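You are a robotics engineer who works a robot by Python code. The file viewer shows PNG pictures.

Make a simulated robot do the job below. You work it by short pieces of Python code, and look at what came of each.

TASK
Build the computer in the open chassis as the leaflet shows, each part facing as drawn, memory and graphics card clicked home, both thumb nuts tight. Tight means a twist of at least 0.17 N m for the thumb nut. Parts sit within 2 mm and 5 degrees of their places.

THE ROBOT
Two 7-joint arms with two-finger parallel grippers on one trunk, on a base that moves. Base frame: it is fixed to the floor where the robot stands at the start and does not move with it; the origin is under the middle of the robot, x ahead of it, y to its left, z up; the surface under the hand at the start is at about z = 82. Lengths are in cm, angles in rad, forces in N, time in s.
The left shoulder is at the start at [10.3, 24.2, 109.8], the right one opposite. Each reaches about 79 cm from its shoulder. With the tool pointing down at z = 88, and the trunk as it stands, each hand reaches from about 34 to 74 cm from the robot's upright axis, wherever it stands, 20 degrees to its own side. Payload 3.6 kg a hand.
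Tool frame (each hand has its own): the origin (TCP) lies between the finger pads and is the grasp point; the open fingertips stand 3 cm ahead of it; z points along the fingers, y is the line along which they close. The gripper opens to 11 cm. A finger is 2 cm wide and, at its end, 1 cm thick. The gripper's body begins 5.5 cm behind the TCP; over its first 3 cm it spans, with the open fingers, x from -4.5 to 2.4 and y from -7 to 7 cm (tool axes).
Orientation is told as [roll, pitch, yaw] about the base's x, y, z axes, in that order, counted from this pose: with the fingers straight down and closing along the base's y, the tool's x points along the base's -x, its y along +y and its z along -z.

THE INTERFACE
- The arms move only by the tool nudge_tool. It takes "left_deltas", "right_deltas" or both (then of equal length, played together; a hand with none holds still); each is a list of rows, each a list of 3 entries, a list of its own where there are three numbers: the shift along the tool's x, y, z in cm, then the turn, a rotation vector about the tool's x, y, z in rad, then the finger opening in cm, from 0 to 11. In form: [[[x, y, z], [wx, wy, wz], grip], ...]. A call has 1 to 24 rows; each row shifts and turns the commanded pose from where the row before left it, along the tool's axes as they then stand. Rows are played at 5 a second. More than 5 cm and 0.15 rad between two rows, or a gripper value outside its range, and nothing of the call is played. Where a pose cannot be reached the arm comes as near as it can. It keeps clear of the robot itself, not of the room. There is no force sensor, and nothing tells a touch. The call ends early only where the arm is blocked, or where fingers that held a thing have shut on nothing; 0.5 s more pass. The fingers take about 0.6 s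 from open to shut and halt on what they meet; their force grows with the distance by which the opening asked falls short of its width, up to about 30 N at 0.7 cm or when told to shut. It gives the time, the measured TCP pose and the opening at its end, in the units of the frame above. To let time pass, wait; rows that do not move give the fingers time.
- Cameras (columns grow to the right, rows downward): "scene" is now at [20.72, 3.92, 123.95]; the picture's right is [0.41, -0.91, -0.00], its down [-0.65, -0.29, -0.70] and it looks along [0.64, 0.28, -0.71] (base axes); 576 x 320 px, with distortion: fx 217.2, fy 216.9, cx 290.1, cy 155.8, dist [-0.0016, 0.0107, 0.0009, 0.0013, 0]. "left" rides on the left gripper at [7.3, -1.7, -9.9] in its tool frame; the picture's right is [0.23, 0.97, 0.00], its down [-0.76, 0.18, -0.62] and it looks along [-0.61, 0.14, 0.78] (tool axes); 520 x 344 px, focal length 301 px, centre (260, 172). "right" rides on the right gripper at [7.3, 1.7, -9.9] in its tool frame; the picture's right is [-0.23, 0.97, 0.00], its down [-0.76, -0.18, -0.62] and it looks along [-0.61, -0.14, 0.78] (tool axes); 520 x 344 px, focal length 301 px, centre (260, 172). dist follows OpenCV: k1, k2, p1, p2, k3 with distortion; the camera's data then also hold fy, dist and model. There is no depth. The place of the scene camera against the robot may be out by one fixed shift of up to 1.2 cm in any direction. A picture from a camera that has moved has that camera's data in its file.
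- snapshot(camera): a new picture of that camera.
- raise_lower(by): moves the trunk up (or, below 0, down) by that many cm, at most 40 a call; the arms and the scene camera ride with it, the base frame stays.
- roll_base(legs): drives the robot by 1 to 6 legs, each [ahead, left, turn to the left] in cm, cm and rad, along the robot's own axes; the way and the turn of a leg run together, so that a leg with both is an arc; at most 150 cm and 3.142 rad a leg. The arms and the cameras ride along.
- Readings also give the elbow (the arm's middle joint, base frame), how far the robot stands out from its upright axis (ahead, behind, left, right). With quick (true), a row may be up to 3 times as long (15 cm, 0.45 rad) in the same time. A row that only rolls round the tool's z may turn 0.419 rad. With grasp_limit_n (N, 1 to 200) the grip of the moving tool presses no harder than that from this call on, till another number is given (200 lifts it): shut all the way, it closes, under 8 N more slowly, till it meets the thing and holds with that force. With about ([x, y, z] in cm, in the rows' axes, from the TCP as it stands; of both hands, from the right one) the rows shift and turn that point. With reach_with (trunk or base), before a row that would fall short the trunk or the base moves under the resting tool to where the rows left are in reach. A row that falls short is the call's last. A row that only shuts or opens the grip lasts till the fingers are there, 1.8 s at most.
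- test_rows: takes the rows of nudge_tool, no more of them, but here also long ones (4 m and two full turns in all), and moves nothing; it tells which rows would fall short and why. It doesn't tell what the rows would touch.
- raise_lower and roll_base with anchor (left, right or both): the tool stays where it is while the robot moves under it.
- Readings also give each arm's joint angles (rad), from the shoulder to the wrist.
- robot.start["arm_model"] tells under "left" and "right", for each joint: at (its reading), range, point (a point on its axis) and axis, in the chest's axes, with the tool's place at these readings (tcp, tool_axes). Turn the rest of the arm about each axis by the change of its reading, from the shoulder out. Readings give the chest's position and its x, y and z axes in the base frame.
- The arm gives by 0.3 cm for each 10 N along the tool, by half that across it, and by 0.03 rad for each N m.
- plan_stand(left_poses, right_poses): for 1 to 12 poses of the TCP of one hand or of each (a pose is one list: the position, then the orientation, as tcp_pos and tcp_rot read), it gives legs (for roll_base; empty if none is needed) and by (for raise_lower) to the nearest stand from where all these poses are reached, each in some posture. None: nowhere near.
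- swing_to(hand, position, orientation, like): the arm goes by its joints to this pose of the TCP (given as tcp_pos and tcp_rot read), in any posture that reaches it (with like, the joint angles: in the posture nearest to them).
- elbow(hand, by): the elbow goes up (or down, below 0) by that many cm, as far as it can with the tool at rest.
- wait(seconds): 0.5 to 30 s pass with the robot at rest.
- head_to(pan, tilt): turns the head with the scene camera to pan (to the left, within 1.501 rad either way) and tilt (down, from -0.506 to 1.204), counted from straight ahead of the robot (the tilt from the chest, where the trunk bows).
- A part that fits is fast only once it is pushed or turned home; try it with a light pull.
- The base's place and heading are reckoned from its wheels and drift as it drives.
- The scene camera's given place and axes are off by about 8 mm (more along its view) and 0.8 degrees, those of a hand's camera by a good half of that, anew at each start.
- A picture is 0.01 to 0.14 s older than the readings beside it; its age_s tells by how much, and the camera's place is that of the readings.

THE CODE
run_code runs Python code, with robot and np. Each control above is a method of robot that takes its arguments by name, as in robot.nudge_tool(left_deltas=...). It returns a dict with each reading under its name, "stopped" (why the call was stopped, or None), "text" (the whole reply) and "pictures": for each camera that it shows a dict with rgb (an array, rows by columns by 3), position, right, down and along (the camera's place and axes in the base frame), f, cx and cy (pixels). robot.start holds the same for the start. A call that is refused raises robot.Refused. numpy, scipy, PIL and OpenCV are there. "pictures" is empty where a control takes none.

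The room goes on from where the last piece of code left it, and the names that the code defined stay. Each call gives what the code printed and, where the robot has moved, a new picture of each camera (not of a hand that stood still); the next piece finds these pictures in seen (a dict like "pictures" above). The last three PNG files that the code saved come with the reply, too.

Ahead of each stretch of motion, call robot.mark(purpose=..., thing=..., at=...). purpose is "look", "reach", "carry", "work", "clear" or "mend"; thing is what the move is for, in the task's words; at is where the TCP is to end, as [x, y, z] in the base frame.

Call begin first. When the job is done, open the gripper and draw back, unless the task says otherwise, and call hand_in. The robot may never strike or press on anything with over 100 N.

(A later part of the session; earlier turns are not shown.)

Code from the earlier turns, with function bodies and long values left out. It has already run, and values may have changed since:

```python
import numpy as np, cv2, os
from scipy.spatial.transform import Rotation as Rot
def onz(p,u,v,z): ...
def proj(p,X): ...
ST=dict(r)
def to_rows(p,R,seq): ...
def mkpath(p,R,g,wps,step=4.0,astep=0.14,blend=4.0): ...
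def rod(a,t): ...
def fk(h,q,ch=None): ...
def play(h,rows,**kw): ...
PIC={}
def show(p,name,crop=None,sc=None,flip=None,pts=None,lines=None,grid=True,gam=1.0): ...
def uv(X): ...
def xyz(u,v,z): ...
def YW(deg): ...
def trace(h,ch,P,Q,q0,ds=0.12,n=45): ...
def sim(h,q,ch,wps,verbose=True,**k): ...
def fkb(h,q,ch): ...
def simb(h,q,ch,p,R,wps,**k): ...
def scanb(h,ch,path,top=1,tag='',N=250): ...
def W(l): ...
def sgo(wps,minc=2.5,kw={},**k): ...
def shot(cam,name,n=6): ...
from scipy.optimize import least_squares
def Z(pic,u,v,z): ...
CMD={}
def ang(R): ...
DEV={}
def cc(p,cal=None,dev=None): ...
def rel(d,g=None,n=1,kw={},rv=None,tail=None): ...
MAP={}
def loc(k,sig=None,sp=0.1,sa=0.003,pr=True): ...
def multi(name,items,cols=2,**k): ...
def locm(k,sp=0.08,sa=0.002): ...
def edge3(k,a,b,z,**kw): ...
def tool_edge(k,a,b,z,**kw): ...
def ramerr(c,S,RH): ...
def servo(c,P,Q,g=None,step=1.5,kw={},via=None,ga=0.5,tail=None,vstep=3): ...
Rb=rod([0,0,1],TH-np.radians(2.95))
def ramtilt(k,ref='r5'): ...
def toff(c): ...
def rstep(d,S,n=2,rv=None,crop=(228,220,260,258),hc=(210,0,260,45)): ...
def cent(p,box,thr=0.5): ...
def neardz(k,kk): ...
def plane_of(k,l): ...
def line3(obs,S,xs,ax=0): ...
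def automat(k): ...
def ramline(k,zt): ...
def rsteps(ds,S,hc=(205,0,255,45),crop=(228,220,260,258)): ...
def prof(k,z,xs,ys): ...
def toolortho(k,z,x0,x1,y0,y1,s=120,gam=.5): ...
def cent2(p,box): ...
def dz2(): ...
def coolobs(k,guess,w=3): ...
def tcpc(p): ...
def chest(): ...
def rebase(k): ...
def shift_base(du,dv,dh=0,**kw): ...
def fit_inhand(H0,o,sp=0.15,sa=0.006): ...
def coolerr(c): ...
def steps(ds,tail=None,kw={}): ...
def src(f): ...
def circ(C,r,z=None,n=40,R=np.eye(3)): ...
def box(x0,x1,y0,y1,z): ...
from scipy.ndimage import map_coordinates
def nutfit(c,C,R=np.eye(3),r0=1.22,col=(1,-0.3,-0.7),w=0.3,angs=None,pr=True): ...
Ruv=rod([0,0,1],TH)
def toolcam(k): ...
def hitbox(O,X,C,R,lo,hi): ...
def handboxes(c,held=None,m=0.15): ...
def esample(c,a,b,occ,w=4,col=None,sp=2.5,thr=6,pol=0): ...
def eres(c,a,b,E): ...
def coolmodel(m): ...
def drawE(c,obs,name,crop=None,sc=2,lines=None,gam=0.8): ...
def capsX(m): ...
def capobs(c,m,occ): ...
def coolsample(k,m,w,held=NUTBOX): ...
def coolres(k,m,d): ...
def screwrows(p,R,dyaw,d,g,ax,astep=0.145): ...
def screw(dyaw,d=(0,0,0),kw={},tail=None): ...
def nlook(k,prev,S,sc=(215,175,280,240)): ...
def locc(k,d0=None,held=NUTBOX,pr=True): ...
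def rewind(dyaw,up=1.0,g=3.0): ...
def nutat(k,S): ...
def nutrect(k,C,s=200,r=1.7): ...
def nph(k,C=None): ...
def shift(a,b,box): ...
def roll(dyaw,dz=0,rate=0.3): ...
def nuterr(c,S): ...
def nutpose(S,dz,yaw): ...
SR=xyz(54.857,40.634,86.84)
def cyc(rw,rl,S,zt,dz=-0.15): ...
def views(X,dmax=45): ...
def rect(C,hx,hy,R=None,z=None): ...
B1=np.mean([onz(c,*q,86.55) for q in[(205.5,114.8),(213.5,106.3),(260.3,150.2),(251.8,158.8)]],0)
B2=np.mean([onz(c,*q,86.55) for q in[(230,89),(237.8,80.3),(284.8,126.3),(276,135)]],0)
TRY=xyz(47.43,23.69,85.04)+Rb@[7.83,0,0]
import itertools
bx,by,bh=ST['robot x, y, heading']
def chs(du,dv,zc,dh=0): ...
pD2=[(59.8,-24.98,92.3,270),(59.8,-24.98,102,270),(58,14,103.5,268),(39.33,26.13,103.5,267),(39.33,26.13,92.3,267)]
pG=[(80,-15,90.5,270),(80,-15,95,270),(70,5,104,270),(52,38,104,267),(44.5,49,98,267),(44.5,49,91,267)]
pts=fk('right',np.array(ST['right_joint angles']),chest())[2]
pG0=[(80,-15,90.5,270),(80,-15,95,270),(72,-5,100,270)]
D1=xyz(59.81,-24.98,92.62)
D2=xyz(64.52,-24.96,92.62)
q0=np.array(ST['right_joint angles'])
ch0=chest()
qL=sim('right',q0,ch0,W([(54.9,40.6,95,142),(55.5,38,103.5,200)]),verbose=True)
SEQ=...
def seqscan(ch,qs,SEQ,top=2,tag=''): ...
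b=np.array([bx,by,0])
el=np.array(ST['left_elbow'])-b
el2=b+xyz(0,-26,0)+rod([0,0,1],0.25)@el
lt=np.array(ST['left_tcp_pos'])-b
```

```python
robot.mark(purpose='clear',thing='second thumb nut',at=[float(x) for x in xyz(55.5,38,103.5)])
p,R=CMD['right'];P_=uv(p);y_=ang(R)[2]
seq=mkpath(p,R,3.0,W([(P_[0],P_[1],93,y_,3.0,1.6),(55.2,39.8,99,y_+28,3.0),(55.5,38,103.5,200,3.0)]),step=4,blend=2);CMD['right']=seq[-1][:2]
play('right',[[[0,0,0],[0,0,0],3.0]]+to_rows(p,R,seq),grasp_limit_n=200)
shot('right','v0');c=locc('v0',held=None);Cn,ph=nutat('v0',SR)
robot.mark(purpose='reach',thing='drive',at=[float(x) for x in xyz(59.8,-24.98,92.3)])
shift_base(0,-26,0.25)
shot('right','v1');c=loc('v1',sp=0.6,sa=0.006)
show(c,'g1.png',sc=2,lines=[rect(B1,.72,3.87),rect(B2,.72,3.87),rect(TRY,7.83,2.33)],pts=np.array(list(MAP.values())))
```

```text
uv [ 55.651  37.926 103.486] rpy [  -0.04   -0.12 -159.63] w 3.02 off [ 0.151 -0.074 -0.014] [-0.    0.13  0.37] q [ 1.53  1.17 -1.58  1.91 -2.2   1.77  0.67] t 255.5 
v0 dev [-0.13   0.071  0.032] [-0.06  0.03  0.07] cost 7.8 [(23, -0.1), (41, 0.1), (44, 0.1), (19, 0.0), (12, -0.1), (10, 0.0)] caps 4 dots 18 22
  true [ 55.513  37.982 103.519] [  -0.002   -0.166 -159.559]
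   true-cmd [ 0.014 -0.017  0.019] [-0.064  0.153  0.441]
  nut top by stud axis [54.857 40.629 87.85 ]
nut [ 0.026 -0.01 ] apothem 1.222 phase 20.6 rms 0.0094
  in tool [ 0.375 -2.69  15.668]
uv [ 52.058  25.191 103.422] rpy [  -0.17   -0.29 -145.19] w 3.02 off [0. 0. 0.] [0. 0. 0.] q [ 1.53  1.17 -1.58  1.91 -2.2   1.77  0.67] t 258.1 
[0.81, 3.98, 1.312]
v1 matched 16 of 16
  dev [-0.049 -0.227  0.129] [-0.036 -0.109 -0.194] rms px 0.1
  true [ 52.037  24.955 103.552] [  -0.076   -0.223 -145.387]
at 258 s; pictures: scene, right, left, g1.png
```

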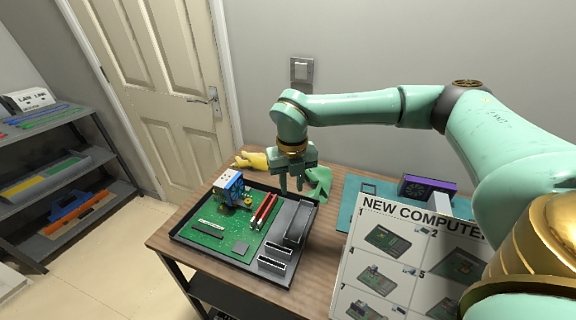

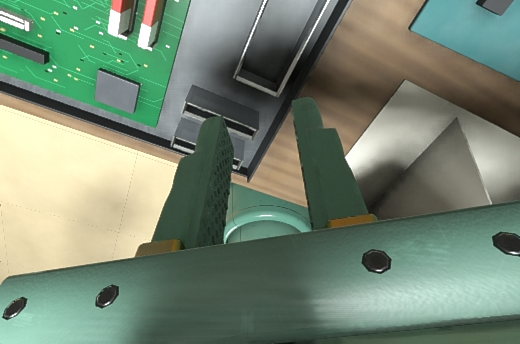

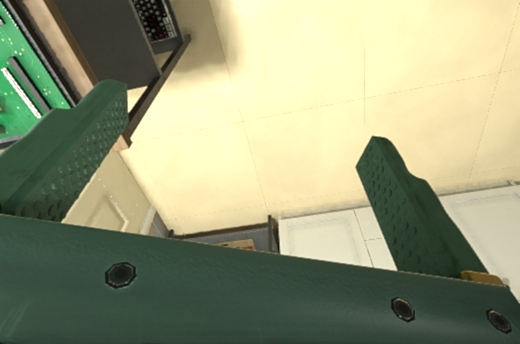

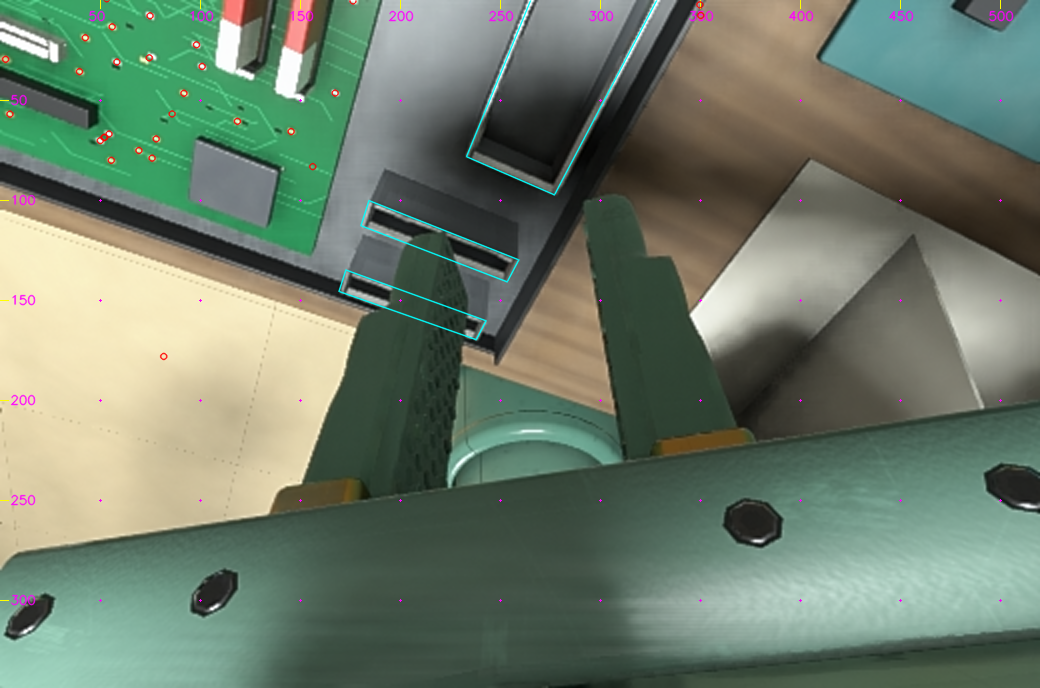

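```python
rebase('v1');c=loc('v1')
sgo(W([(61,12,102,255,3.0),(59.8,-24.3,100.5,270,3.0),(59.8,-24.3,96.6,270,3.0,2.2)]),step=4.5)
shot('right','v2');c=cc('v2')
def boxl(C,R,hx,hy,h):
    t=rect(C,hx,hy,R);b=t-R[:,2]*h;return [t,b]+[np.array([t[i],b[i]]) for i in range(4)]
show(c,'g1.png',sc=2.5,lines=boxl(D1,Ruv,.35,3.5,10)+boxl(D2,Ruv,.35,3.5,10),gam=0.7)
```

```text
odo -0.10181931935092607 [ 0.03  -0.004  0.   ]
v1 matched 16 of 16
  dev [ 0.003 -0.019  0.066] [ 0.03  -0.022 -0.019] rms px 0.11
  true [ 52.046  24.944 103.488] [  -0.18    -0.257 -145.406]
rows 15 clear 3.6 lim 0.15 err 0.00 dq 0.21 q [ 1.506  2.395 -1.963  1.797 -1.925  1.26  -1.454] elb [ 35.919 -33.06  129.415]
uv [ 59.696 -24.209  96.746] rpy [  0.41  -0.14 -89.88] w 3.02 off [-0.104  0.091  0.146] [-0.14 -0.41  0.12] q [ 1.51  2.41 -1.96  1.8  -1.93  1.26 -1.46] t 262.3
at 262 s; pictures: scene, right, g1.png
```

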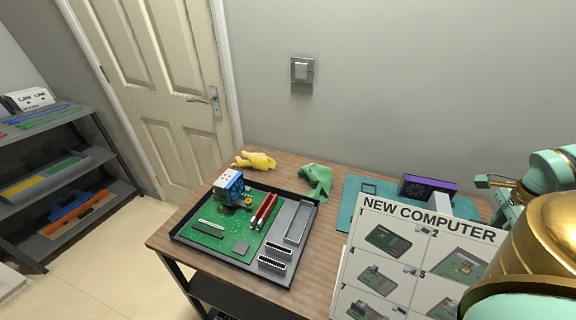

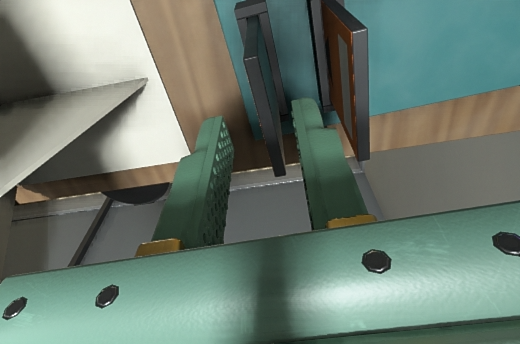

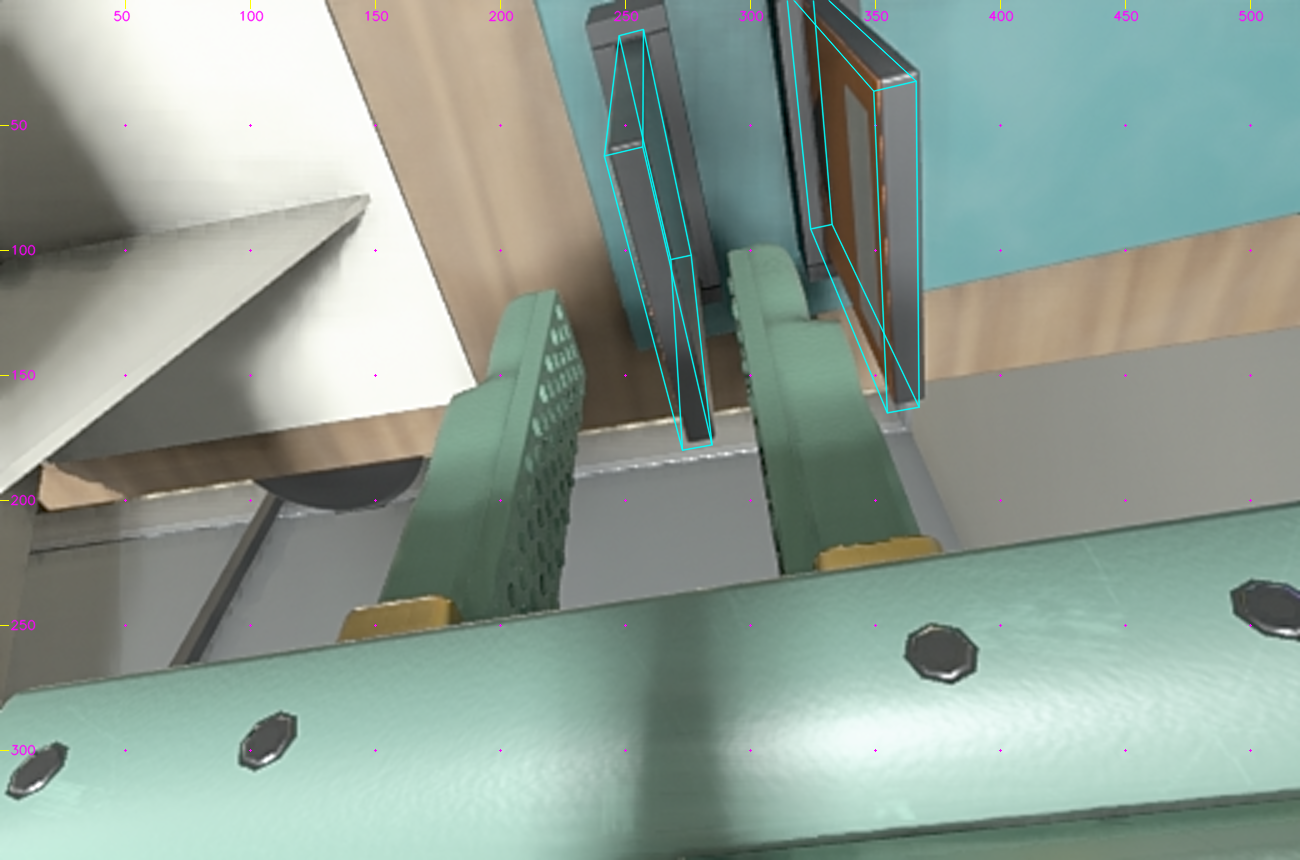

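```python
for q in[(243.2,59.5),(257.3,56),(275,177),(285.6,175.3)]: print(Z('v2',*q,92.62))
servo(c,xyz(59.87,-24.2,92.3),YW(269.7),g=2.0,step=1.5,tail=0)
shot('right','v3');c=cc('v3')
show(c,'g1.png',(150,0,420,260),4,gam=0.6)
```

```text
[ 59.571 -21.398  92.62 ]
[ 60.212 -21.391  92.62 ]
[ 59.64  -28.322  92.62 ]
[ 60.262 -28.337  92.62 ]
uv [ 60.118 -24.247  92.318] rpy [ -0.29  -0.23 -90.38] w 0.61 off [0.144 0.043 0.164] [-0.3   0.09 -0.02] q [ 1.61  2.34 -2.11  1.72 -1.96  1.19 -1.42] t 263.9
at 264 s; pictures: scene, right, g1.png
```

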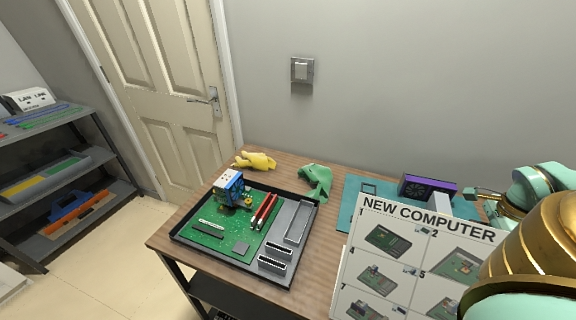

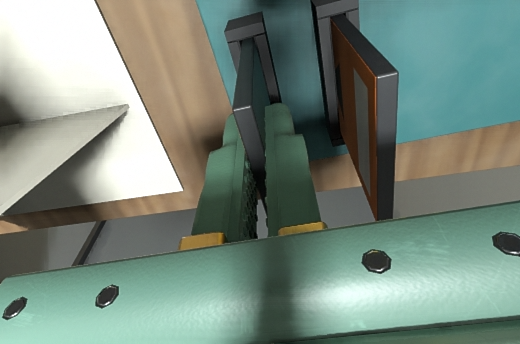

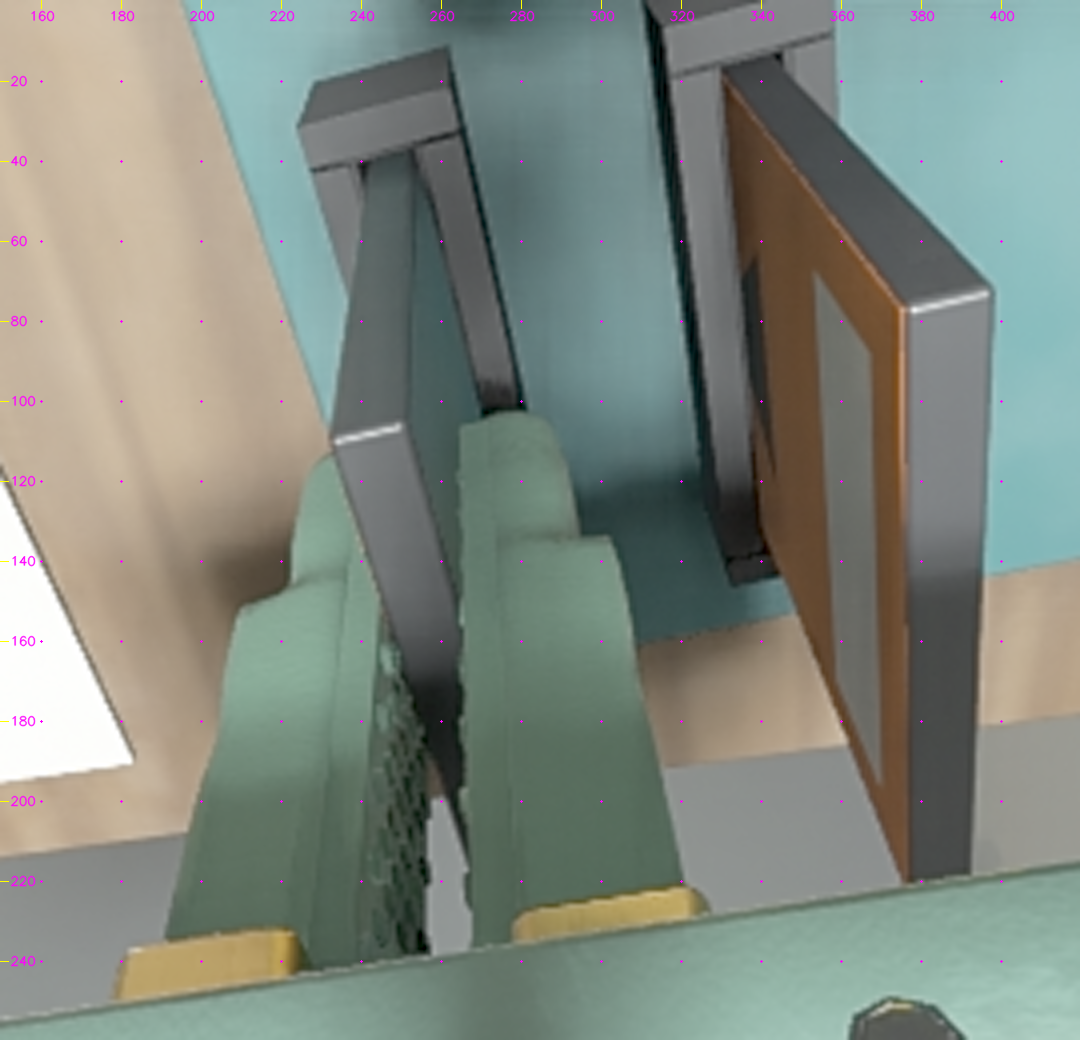

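```python
robot.mark(purpose='carry',thing='drive',at=[float(x) for x in xyz(39.37,26.8,92.3)])
P_=uv(CMD['right'][0])
sgo(W([(P_[0],P_[1],95.5,269.7,None,2.0),(P_[0],P_[1],102.4,269.7),(59,15,102,268),(39.4,26.8,101,267),(39.4,26.8,97.7,267.05,None,2)]),step=4.5,blend=3)
shot('right','v4');c=cc('v4')
CH=[rect(B1,.72,3.87),rect(B2,.72,3.87),rect(TRY,7.83,2.33)]
show(c,'g1.png',sc=2.5,lines=CH,gam=0.8)
show(c,'g2.png',(220,0,340,130),8,gam=0.7)
```

```text
rows 19 clear 2.9 lim 0.13 err 0.00 dq 0.15 q [ 1.377  0.933 -1.62   2.084 -2.365  1.704  0.221] elb [ 55.259   3.129 121.812]
uv [39.469 26.916 97.661] rpy [  0.49  -0.19 -92.82] w 0.6 off [ 0.069  0.116 -0.039] [-0.22 -0.48  0.13] q [ 1.35  0.94 -1.59  2.09 -2.39  1.74  0.2 ] t 268.2
at 268 s; pictures: scene, right, g1.png, g2.png
```

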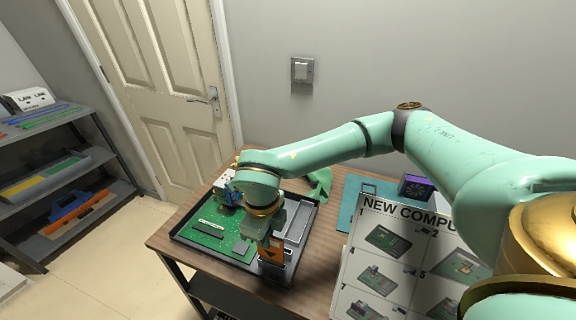

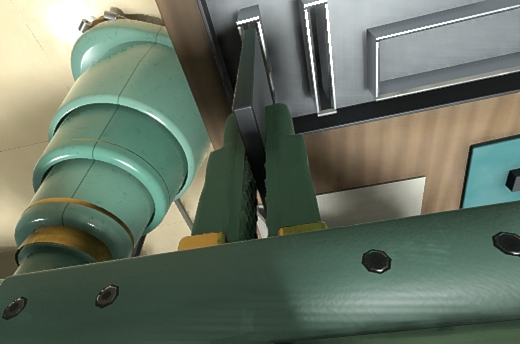

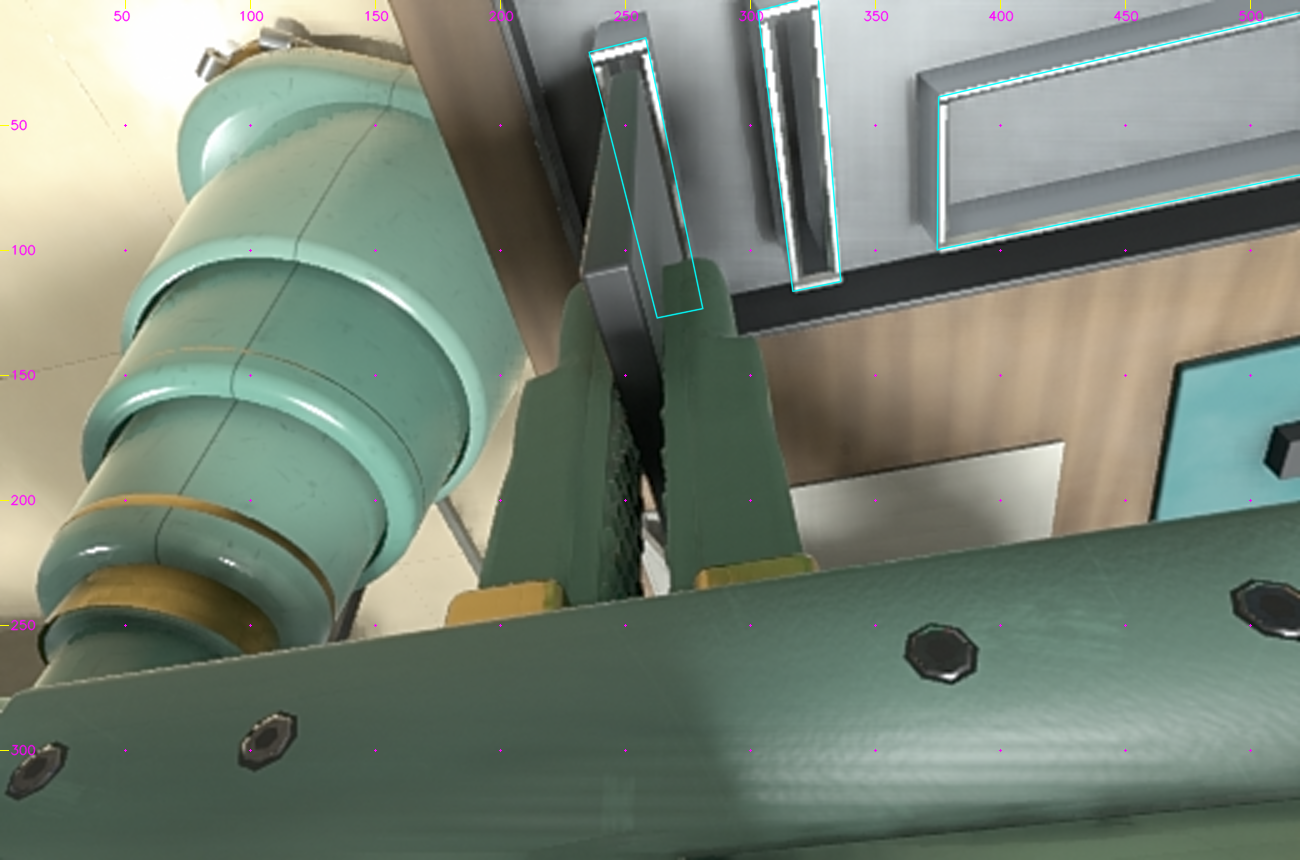

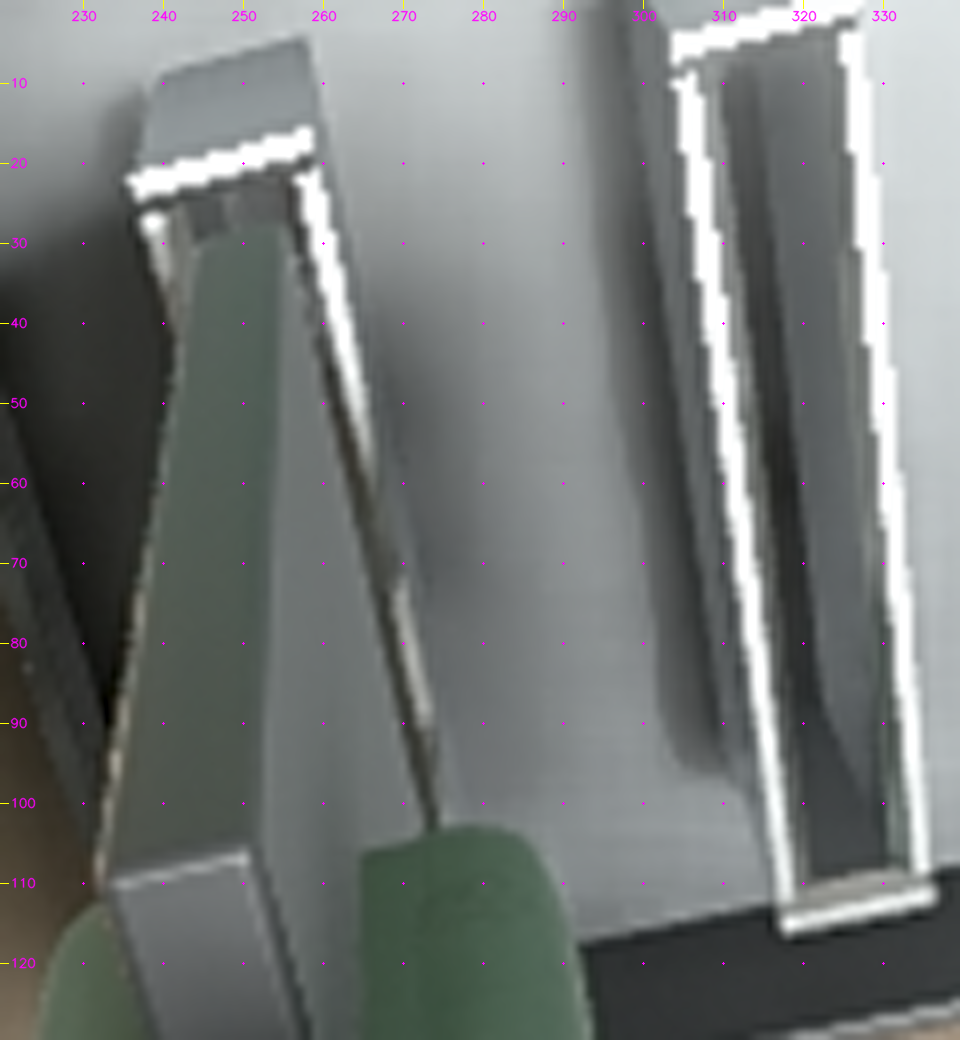

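```python
tc=toolcam('v4')
tp=[onz(tc,*q,-0.3) for q in[(231.7,110.3),(251.3,106)]];bt=[onz(tc,*q,9.7) for q in[(244,30),(254.7,27.6)]];print(np.round(tp,3),np.round(bt,3))
def locp(k,obs,sp=0.12,sa=0.002,sig=0.5):
    X=np.array([o[0] for o in obs]);U=np.array([o[1] for o in obs])
    s=least_squares(lambda d:np.r_[(proj(cc(k,dev=d),X)-U).ravel()/sig,d[:3]/sp,d[3:]/sa],np.zeros(6),x_scale='jac',loss='soft_l1');DEV[k]=s.x;c=cc(k)
    print(k,'dev',uv(s.x[:3]),np.degrees(uv(s.x[3:])),'res',np.round(s.fun[:-6]*sig,1),'\n  true',uv(c['Pt']),ang(c['Qt']));toff(c);return c
r1,r2,r3=CH
c=locp('v4',[(r2[1],(235.4,21.2)),(r2[0],(258.7,15.3)),(r1[1],(303.4,3.6)),(r1[2],(317.2,116.8)),(r1[3],(336.8,112.7)),(r3[1],(375.4,38.2)),(r3[2],(375.3,100))])
def drverr(c,B,tp,bt):
    t=c['Pt']+c['Qt']@np.mean(tp,0);b=c['Pt']+c['Qt']@np.mean(bt,0);up=(t-b)/np.linalg.norm(t-b)
    print('  front-bottom err',Rb.T@(b-B)-[0,3.5,0],'lean deg',np.degrees(Rb.T@up)[:2])
drverr(c,B2,tp,bt)
```

```text
[[ 2.656 -0.384 -0.3  ]
 [ 2.66   0.285 -0.3  ]] [[ 2.76  -0.371  9.7  ]
 [ 2.745  0.273  9.7  ]]
v4 dev [-0.031  0.016 -0.074] [ 0.011  0.001 -0.051] res [ 0.2 -0.3 -0.4 -0.2 -0.   0.6  0.1 -0.2 -0.3 -0.   0.4  0.5 -0.1 -0.1] 
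  true [39.437 26.935 97.587] [  0.489  -0.184 -92.869]
   true-cmd [ 0.03   0.137 -0.113] [-0.183 -0.489  0.081]
  front-bottom err [0.094 0.034 1.328] lean deg [-0.492 -0.354]
at 268 s; pictures: none, as the robot has not moved
```

```python
rel((-0.02,0.015,-2.7),n=4,rv=(-0.3,0.45,0))
shot('right','v5')
def trackp(k,k0,obs,r=5):
    """follow picture k0's landmark patches into picture k by warping on their level"""
    out=[];c0=cc(k0);c1=cc(k);g0=PIC[k0]['rgbf'].mean(-1);g1=PIC[k]['rgbf'].mean(-1)
    for X,q in obs:
        X0=onz(c0,*q,X[2]);s=np.linalg.norm(X0-c0['position'])/301;a=np.arange(-r,r+.1,0.5)*s;G=np.array([X0+[x,y,0] for x in a for y in a]);p0=proj(c0,G);p1=proj(c1,G)
        if p1.min()<1 or p0.min()<-3 or any(hitbox(c1['position'],G[[0,20,-21,-1]],*B).any() for B in handboxes(c1,None,0)): continue
        u=map_coordinates(g0,[p0[:,1],p0[:,0]],order=1,mode='nearest');u=(u-u.mean())/u.std()
        def sc(d):
            v=map_coordinates(g1,[p1[:,1]+d[1],p1[:,0]+d[0]],order=1,mode='nearest');return -(u@(v-v.mean()))/len(u)/(v.std()+1e-6)
        d=min(itertools.product(np.arange(-7,7.1,1),repeat=2),key=sc);d=min([np.add(d,e) for e in itertools.product(np.arange(-1,1.01,.1),repeat=2)],key=sc)
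        if sc(d)<-0.7: out.append((X0,proj(c1,X0)[0]+d))
    return out
LB=[(r2[1],(235.4,21.2)),(r2[0],(258.7,15.3)),(r1[1],(303.4,3.6)),(r1[2],(317.2,116.8)),(r1[3],(336.8,112.7)),(r3[1],(375.4,38.2)),(r3[2],(375.3,100))]
c=locp('v5',trackp('v5','v4',LB));drverr(c,B2,tp,bt)
show(c,'g1.png',(180,0,440,180),4,lines=CH,gam=0.8)
```

```text
uv [39.55  26.865 95.015] rpy [ -0.21  -0.61 -92.91] w 0.61 off [0.17  0.05  0.015] [-0.3  -0.21  0.04] q [ 1.3   0.92 -1.6   2.05 -2.41  1.68  0.21] t 269.4 
v5 dev [-0.072  0.037  0.015] [ 0.004  0.023 -0.005] res [ 0.   0.  -0.1 -0.1 -0.1 -0.   0.1  0.1 -0.1 -0.1 -0.   0.2] 
  true [39.472 26.903 95.03 ] [ -0.237  -0.606 -92.917]
   true-cmd [0.088 0.092 0.03 ] [-0.283 -0.198  0.033]
  front-bottom err [ 0.01  -0.068 -1.249] lean deg [0.233 0.069]
at 269 s; pictures: scene, right, g1.png
```

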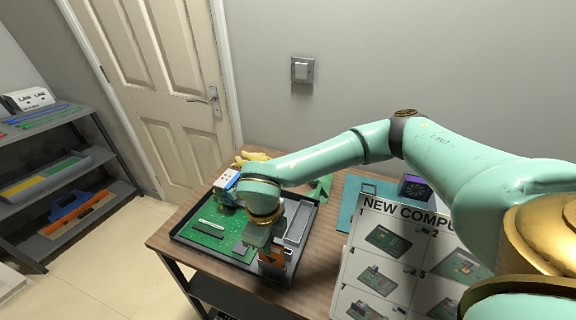

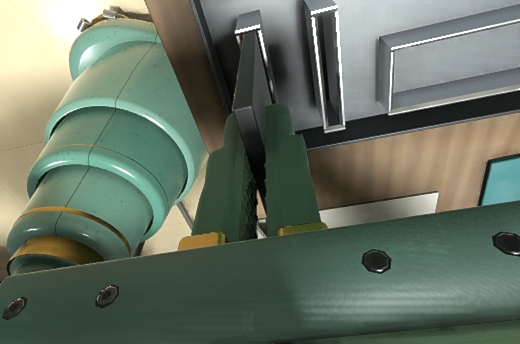

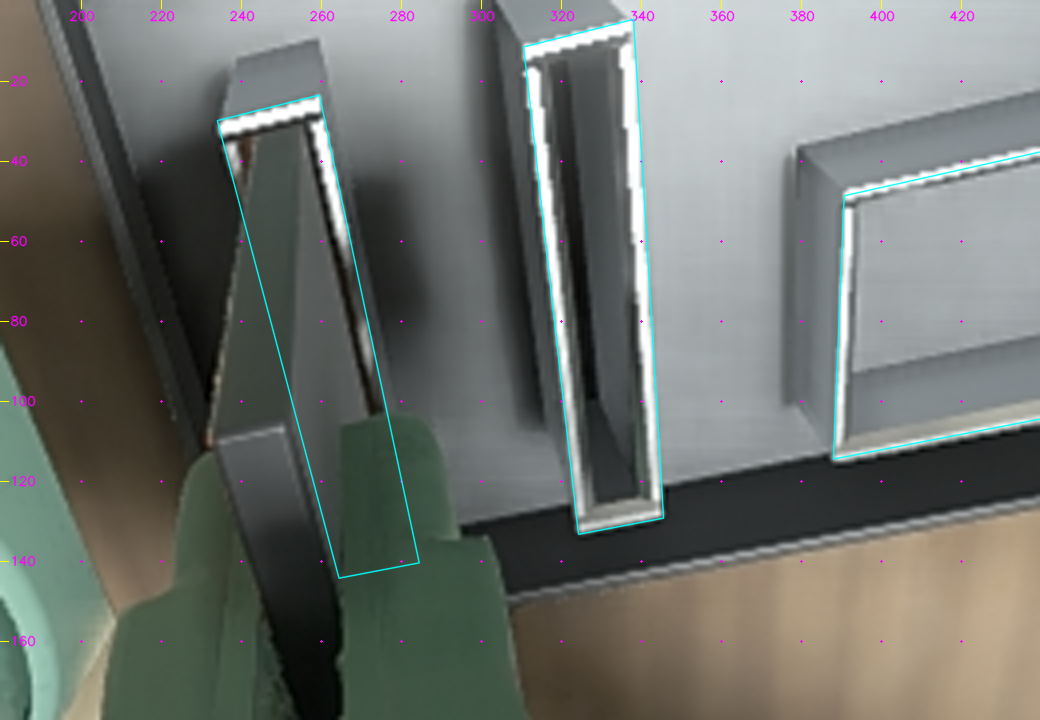

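```python
def zof(k,q,X):
    c=cc(k);z=min(np.arange(81,92,.01),key=lambda z:np.linalg.norm((onz(c,*q,z)-X)[:2]));return round(z,2),round(np.linalg.norm((onz(c,*q,z)-X)[:2]),2)
zs=[zof('n1',(456,118),r1[3]),zof('k1',(409,96),r1[3]),zof('v5',(378.5,36),r3[1]),zof('v5',(378,100),r3[2])];print(zs)
ZF=float(np.mean([z[0] for z in zs]));d=(86.55-1.25)-ZF;print(ZF,d)
assert 2<d<3.1
rel((-0.04,0.04,-d-0.12),n=4)
shot('right','v6');c=locp('v6',trackp('v6','v4',LB));drverr(c,B2,tp,bt)
show(c,'g1.png',(180,0,440,180),4,lines=CH,gam=0.8)
```

```text
[(np.float64(82.8), np.float64(0.06)), (np.float64(82.73), np.float64(0.12)), (np.float64(82.46), np.float64(0.05)), (np.float64(82.75), np.float64(0.01))]
82.685 2.614999999999995
uv [39.384 26.748 92.266] rpy [  0.07  -0.61 -92.85] w 0.6 off [ 0.044 -0.107  0.001] [-0.31 -0.49  0.1 ] q [ 1.24  0.9  -1.62  2.   -2.44  1.62  0.23] t 270.6 
v6 dev [-0.041  0.138  0.013] [ 0.013  0.016 -0.056] res [ 0.1 -0.  -0.1 -0.3  0.1 -0.   0.2  0.1  0.1 -0.2 -6.5  0.9] 
  true [39.339 26.889 92.279] [  0.05   -0.596 -92.91 ]
   true-cmd [-0.003  0.034  0.014] [-0.273 -0.484  0.043]
  front-bottom err [-0.074 -0.086 -3.999] lean deg [-0.053  0.059]
at 271 s; pictures: scene, right, g1.png
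```

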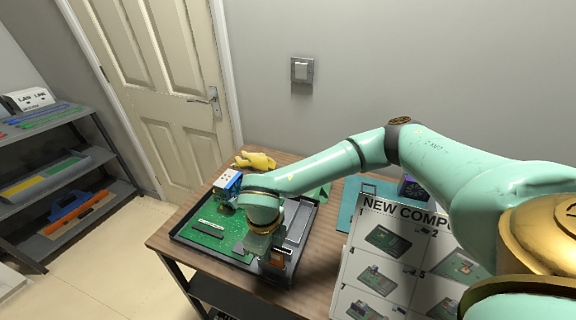

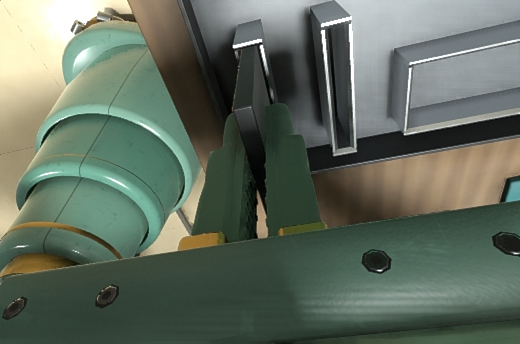

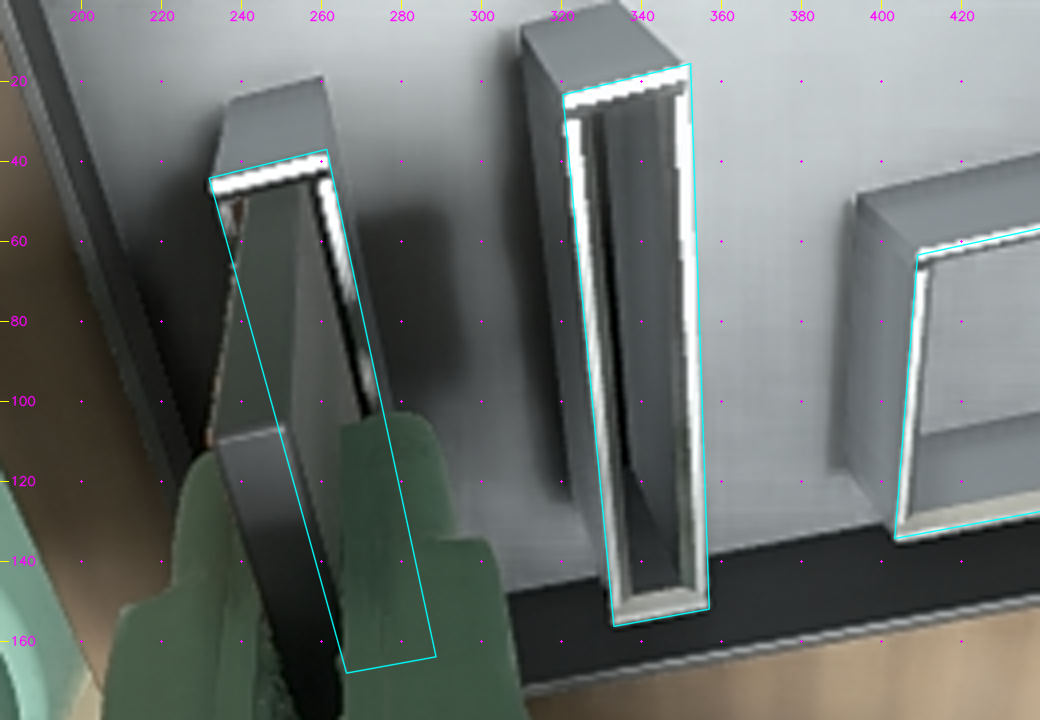

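```python
rel((0,0,-0.3),n=1)
shot('right','v7');c=locp('v7',trackp('v7','v4',LB[:6]));drverr(c,B2,tp,bt)
print(shift('v6','v7',(228,98,256,118)))
```

```text
uv [39.312 26.916 92.136] rpy [ -0.05  -0.42 -92.8 ] w 0.6 off [-0.028  0.061  0.171] [-0.12 -0.37  0.16] q [ 1.24  0.9  -1.62  2.   -2.45  1.62  0.23] t 271.0 
v7 dev [ 0.038 -0.027  0.004] [-0.025 -0.008 -0.039] res [ 0.1  0.   0.1 -0.2 -0.2  0.1  0.2  0.2 -0.2  0. ] 
  true [39.352 26.882 92.14 ] [ -0.045  -0.448 -92.835]
   true-cmd [0.011 0.028 0.175] [-0.125 -0.389  0.116]
  front-bottom err [-0.08  -0.067 -4.132] lean deg [ 0.042 -0.089]
(array([-0.007,  0.003]), np.float64(0.046))
at 271 s; pictures: scene
```

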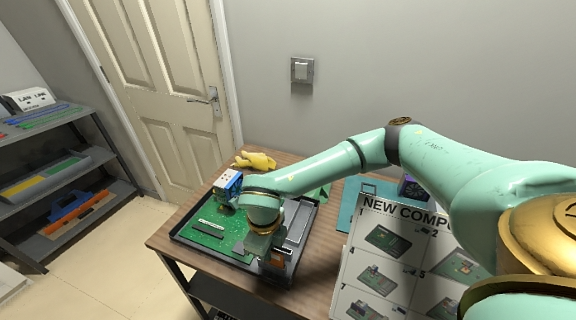

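```python
robot.mark(purpose='clear',thing='drive',at=[float(x) for x in xyz(39.35,26.85,97)])
def letgo(g,ups):
    p,R=CMD['right'];seq=[(p+[0,0,z],R,g) for z in ups];CMD['right']=seq[-1][:2]
    return play('right',[[[0,0,0],[0,0,0],float(g)]]+to_rows(p,R,seq))
letgo(2.2,[2,5])
shot('right','v8');c=locp('v8',trackp('v8','v4',LB[:6]))
show(c,'g1.png',(180,0,400,200),4,lines=CH+[rect(B2,.35,3.5,z=92.42)],gam=0.8)
robot.mark(purpose='reach',thing='second drive',at=[float(x) for x in xyz(64.55,-24.25,92.3)])
sgo(W([(42,26,99.5,267,2.6),(61,14,101,268,3.0),(64.65,-24.3,100,270,3.0),(64.65,-24.3,96.4,270,3.0,2.2)]),step=4.5,blend=3)
shot('right','w1');c=cc('w1')
show(c,'g2.png',(180,0,400,200),4,lines=boxl(D2,Ruv,.35,3.5,10),gam=0.7)
```

```text
uv [39.549 26.84  97.116] rpy [  0.04  -0.45 -92.87] w 2.21 off [ 0.209 -0.015  0.151] [-0.15 -0.47  0.08] q [ 1.33  0.94 -1.58  2.08 -2.39  1.72  0.2 ] t 272.3 
v8 dev [-0.034  0.04  -0.134] [ 0.016  0.028 -0.005] res [ 0.   0.   0.1 -0.1  0.1 -0.1 -0.3  0.1] 
  true [39.507 26.884 96.981] [  0.014  -0.431 -92.874]
   true-cmd [0.165 0.037 0.016] [-0.108 -0.448  0.077]
rows 16 clear 3.6 lim 0.30 err 0.00 dq 0.15 q [ 1.45   2.236 -1.953  1.597 -1.778  1.212 -1.518] elb [ 40.493 -31.004 129.868]
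uv [ 64.741 -24.029  96.827] rpy [  0.07  -0.07 -89.93] w 3.03 off [0.091 0.271 0.427] [-0.07 -0.07  0.07] q [ 1.48  2.25 -1.94  1.6  -1.82  1.25 -1.52] t 275.9
at 276 s; pictures: scene, right, g1.png, g2.png
```

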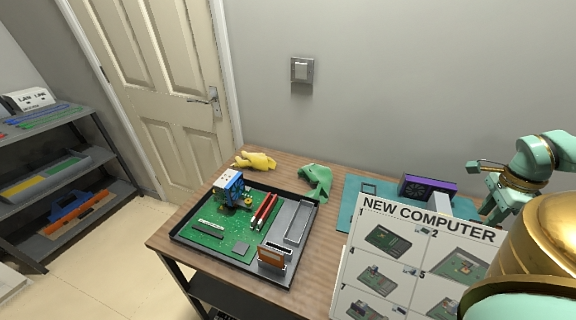

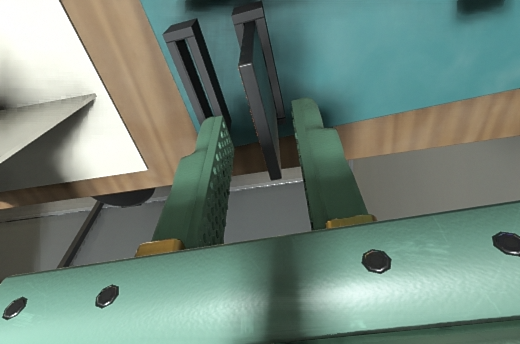

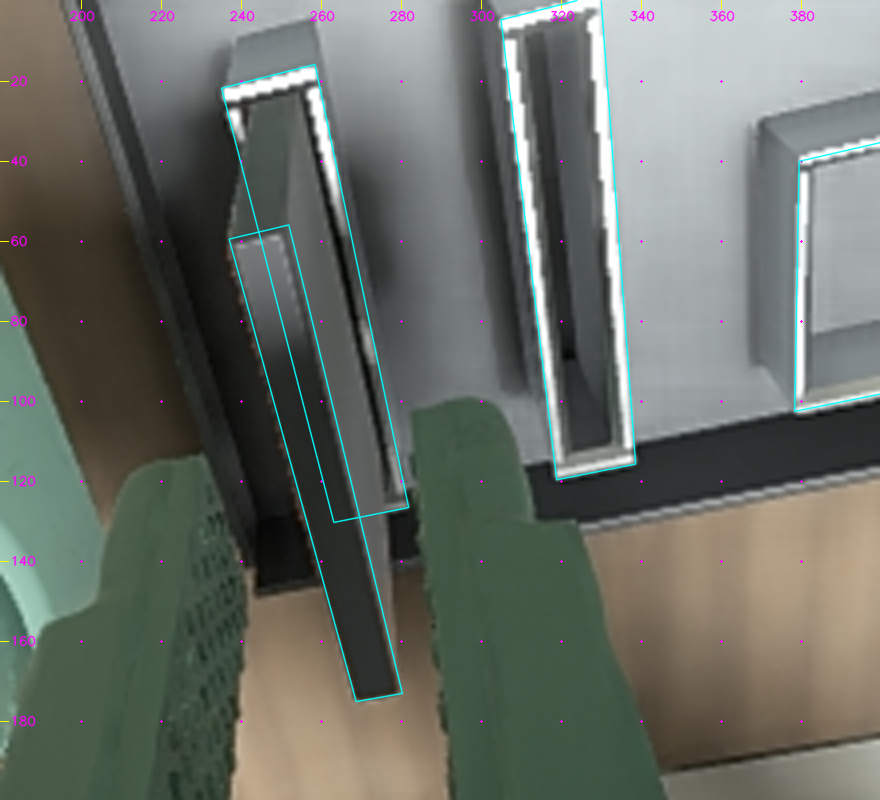

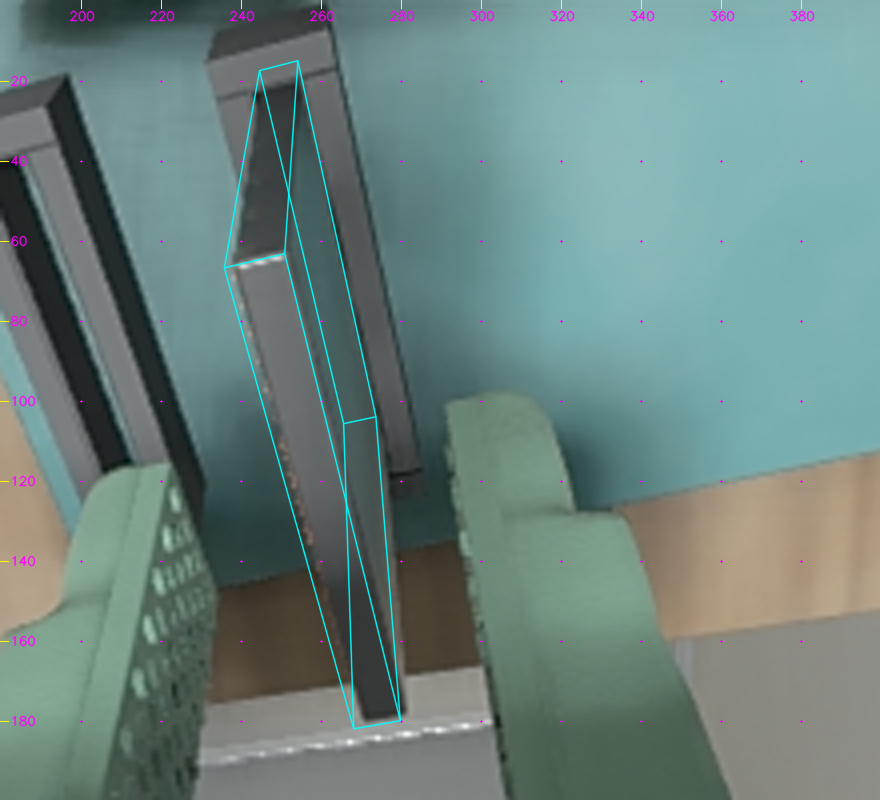

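```python
servo(c,xyz(64.52,-24.2,92.35),YW(270.4),g=2.0,step=1.5,tail=0)
shot('right','w2');c=cc('w2')
show(c,'g1.png',(150,0,370,200),4,gam=0.6)
```

```text
uv [ 64.521 -24.382  92.315] rpy [  0.27  -0.26 -89.74] w 0.63 off [0.091 0.089 0.392] [-0.29 -0.3  -0.11] q [ 1.61  2.21 -2.12  1.53 -1.84  1.16 -1.51] t 277.4
at 277 s; pictures: scene, right, g1.png
```

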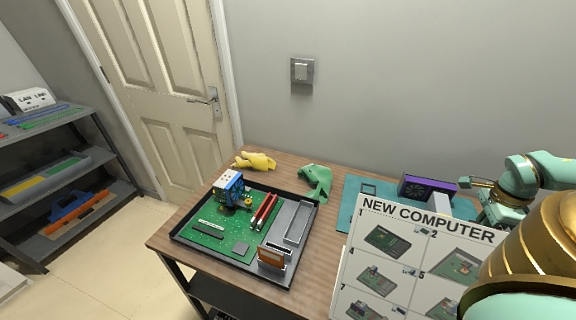

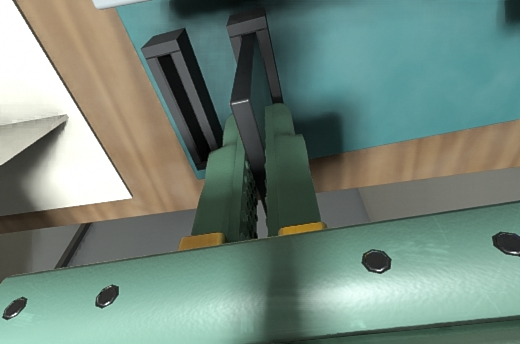

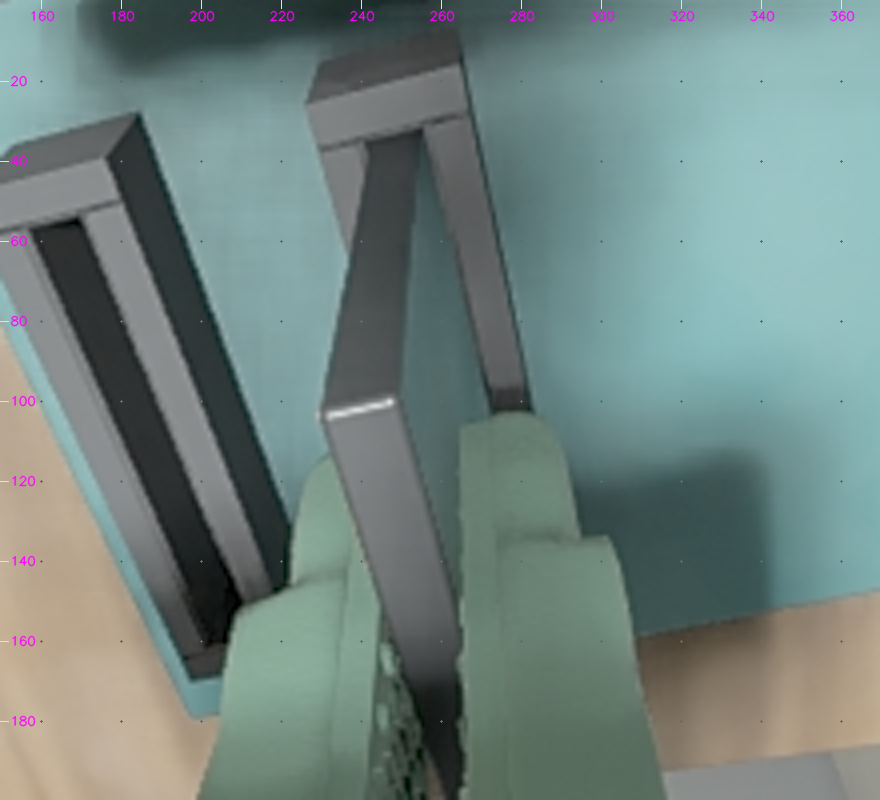

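```python
robot.mark(purpose='carry',thing='second drive',at=[float(x) for x in xyz(43.6,26.45,92.1)])
P_=uv(CMD['right'][0])
wp=W([(P_[0],P_[1],95.3,270.4,None,2.0),(P_[0],P_[1],102.4,270.4),(60,15,102,268),(43.56,26.36,101,267),(43.56,26.36,97.4,267.05,None,2)])
tl=Rot.from_rotvec(xyz(*np.radians([0.15,0.35,0]))).as_matrix()
wp[-2:]=[(w[0],tl@w[1],*w[2:]) for w in wp[-2:]]
sgo(wp,step=4.5,blend=3)
shot('right','w3');c=locp('w3',trackp('w3','v4',LB))
show(c,'g1.png',sc=2.5,lines=CH,gam=0.8)
show(c,'g2.png',(220,0,300,120),8,gam=0.7)
```

```text
rows 18 clear 3.9 lim 0.26 err 0.00 dq 0.15 q [ 1.339  1.017 -1.576  2.023 -2.34   1.675  0.086] elb [ 55.845   0.641 121.962]
uv [43.635 26.231 97.756] rpy [ -0.14  -0.09 -92.8 ] w 0.62 off [ 0.075 -0.129  0.356] [-0.24 -0.21  0.15] q [ 1.31  1.02 -1.52  2.03 -2.37  1.73  0.05] t 281.5 
w3 dev [-0.075  0.121 -0.107] [0.051 0.036 0.016] res [-0.1  0.1  0.2 -0.1 -0.2 -0.   0.  -0.2] 
  true [43.551 26.365 97.649] [ -0.175  -0.045 -92.783]
   true-cmd [-0.01   0.005  0.249] [-0.177 -0.183  0.167]
at 281 s; pictures: scene, right, g1.png, g2.png
```

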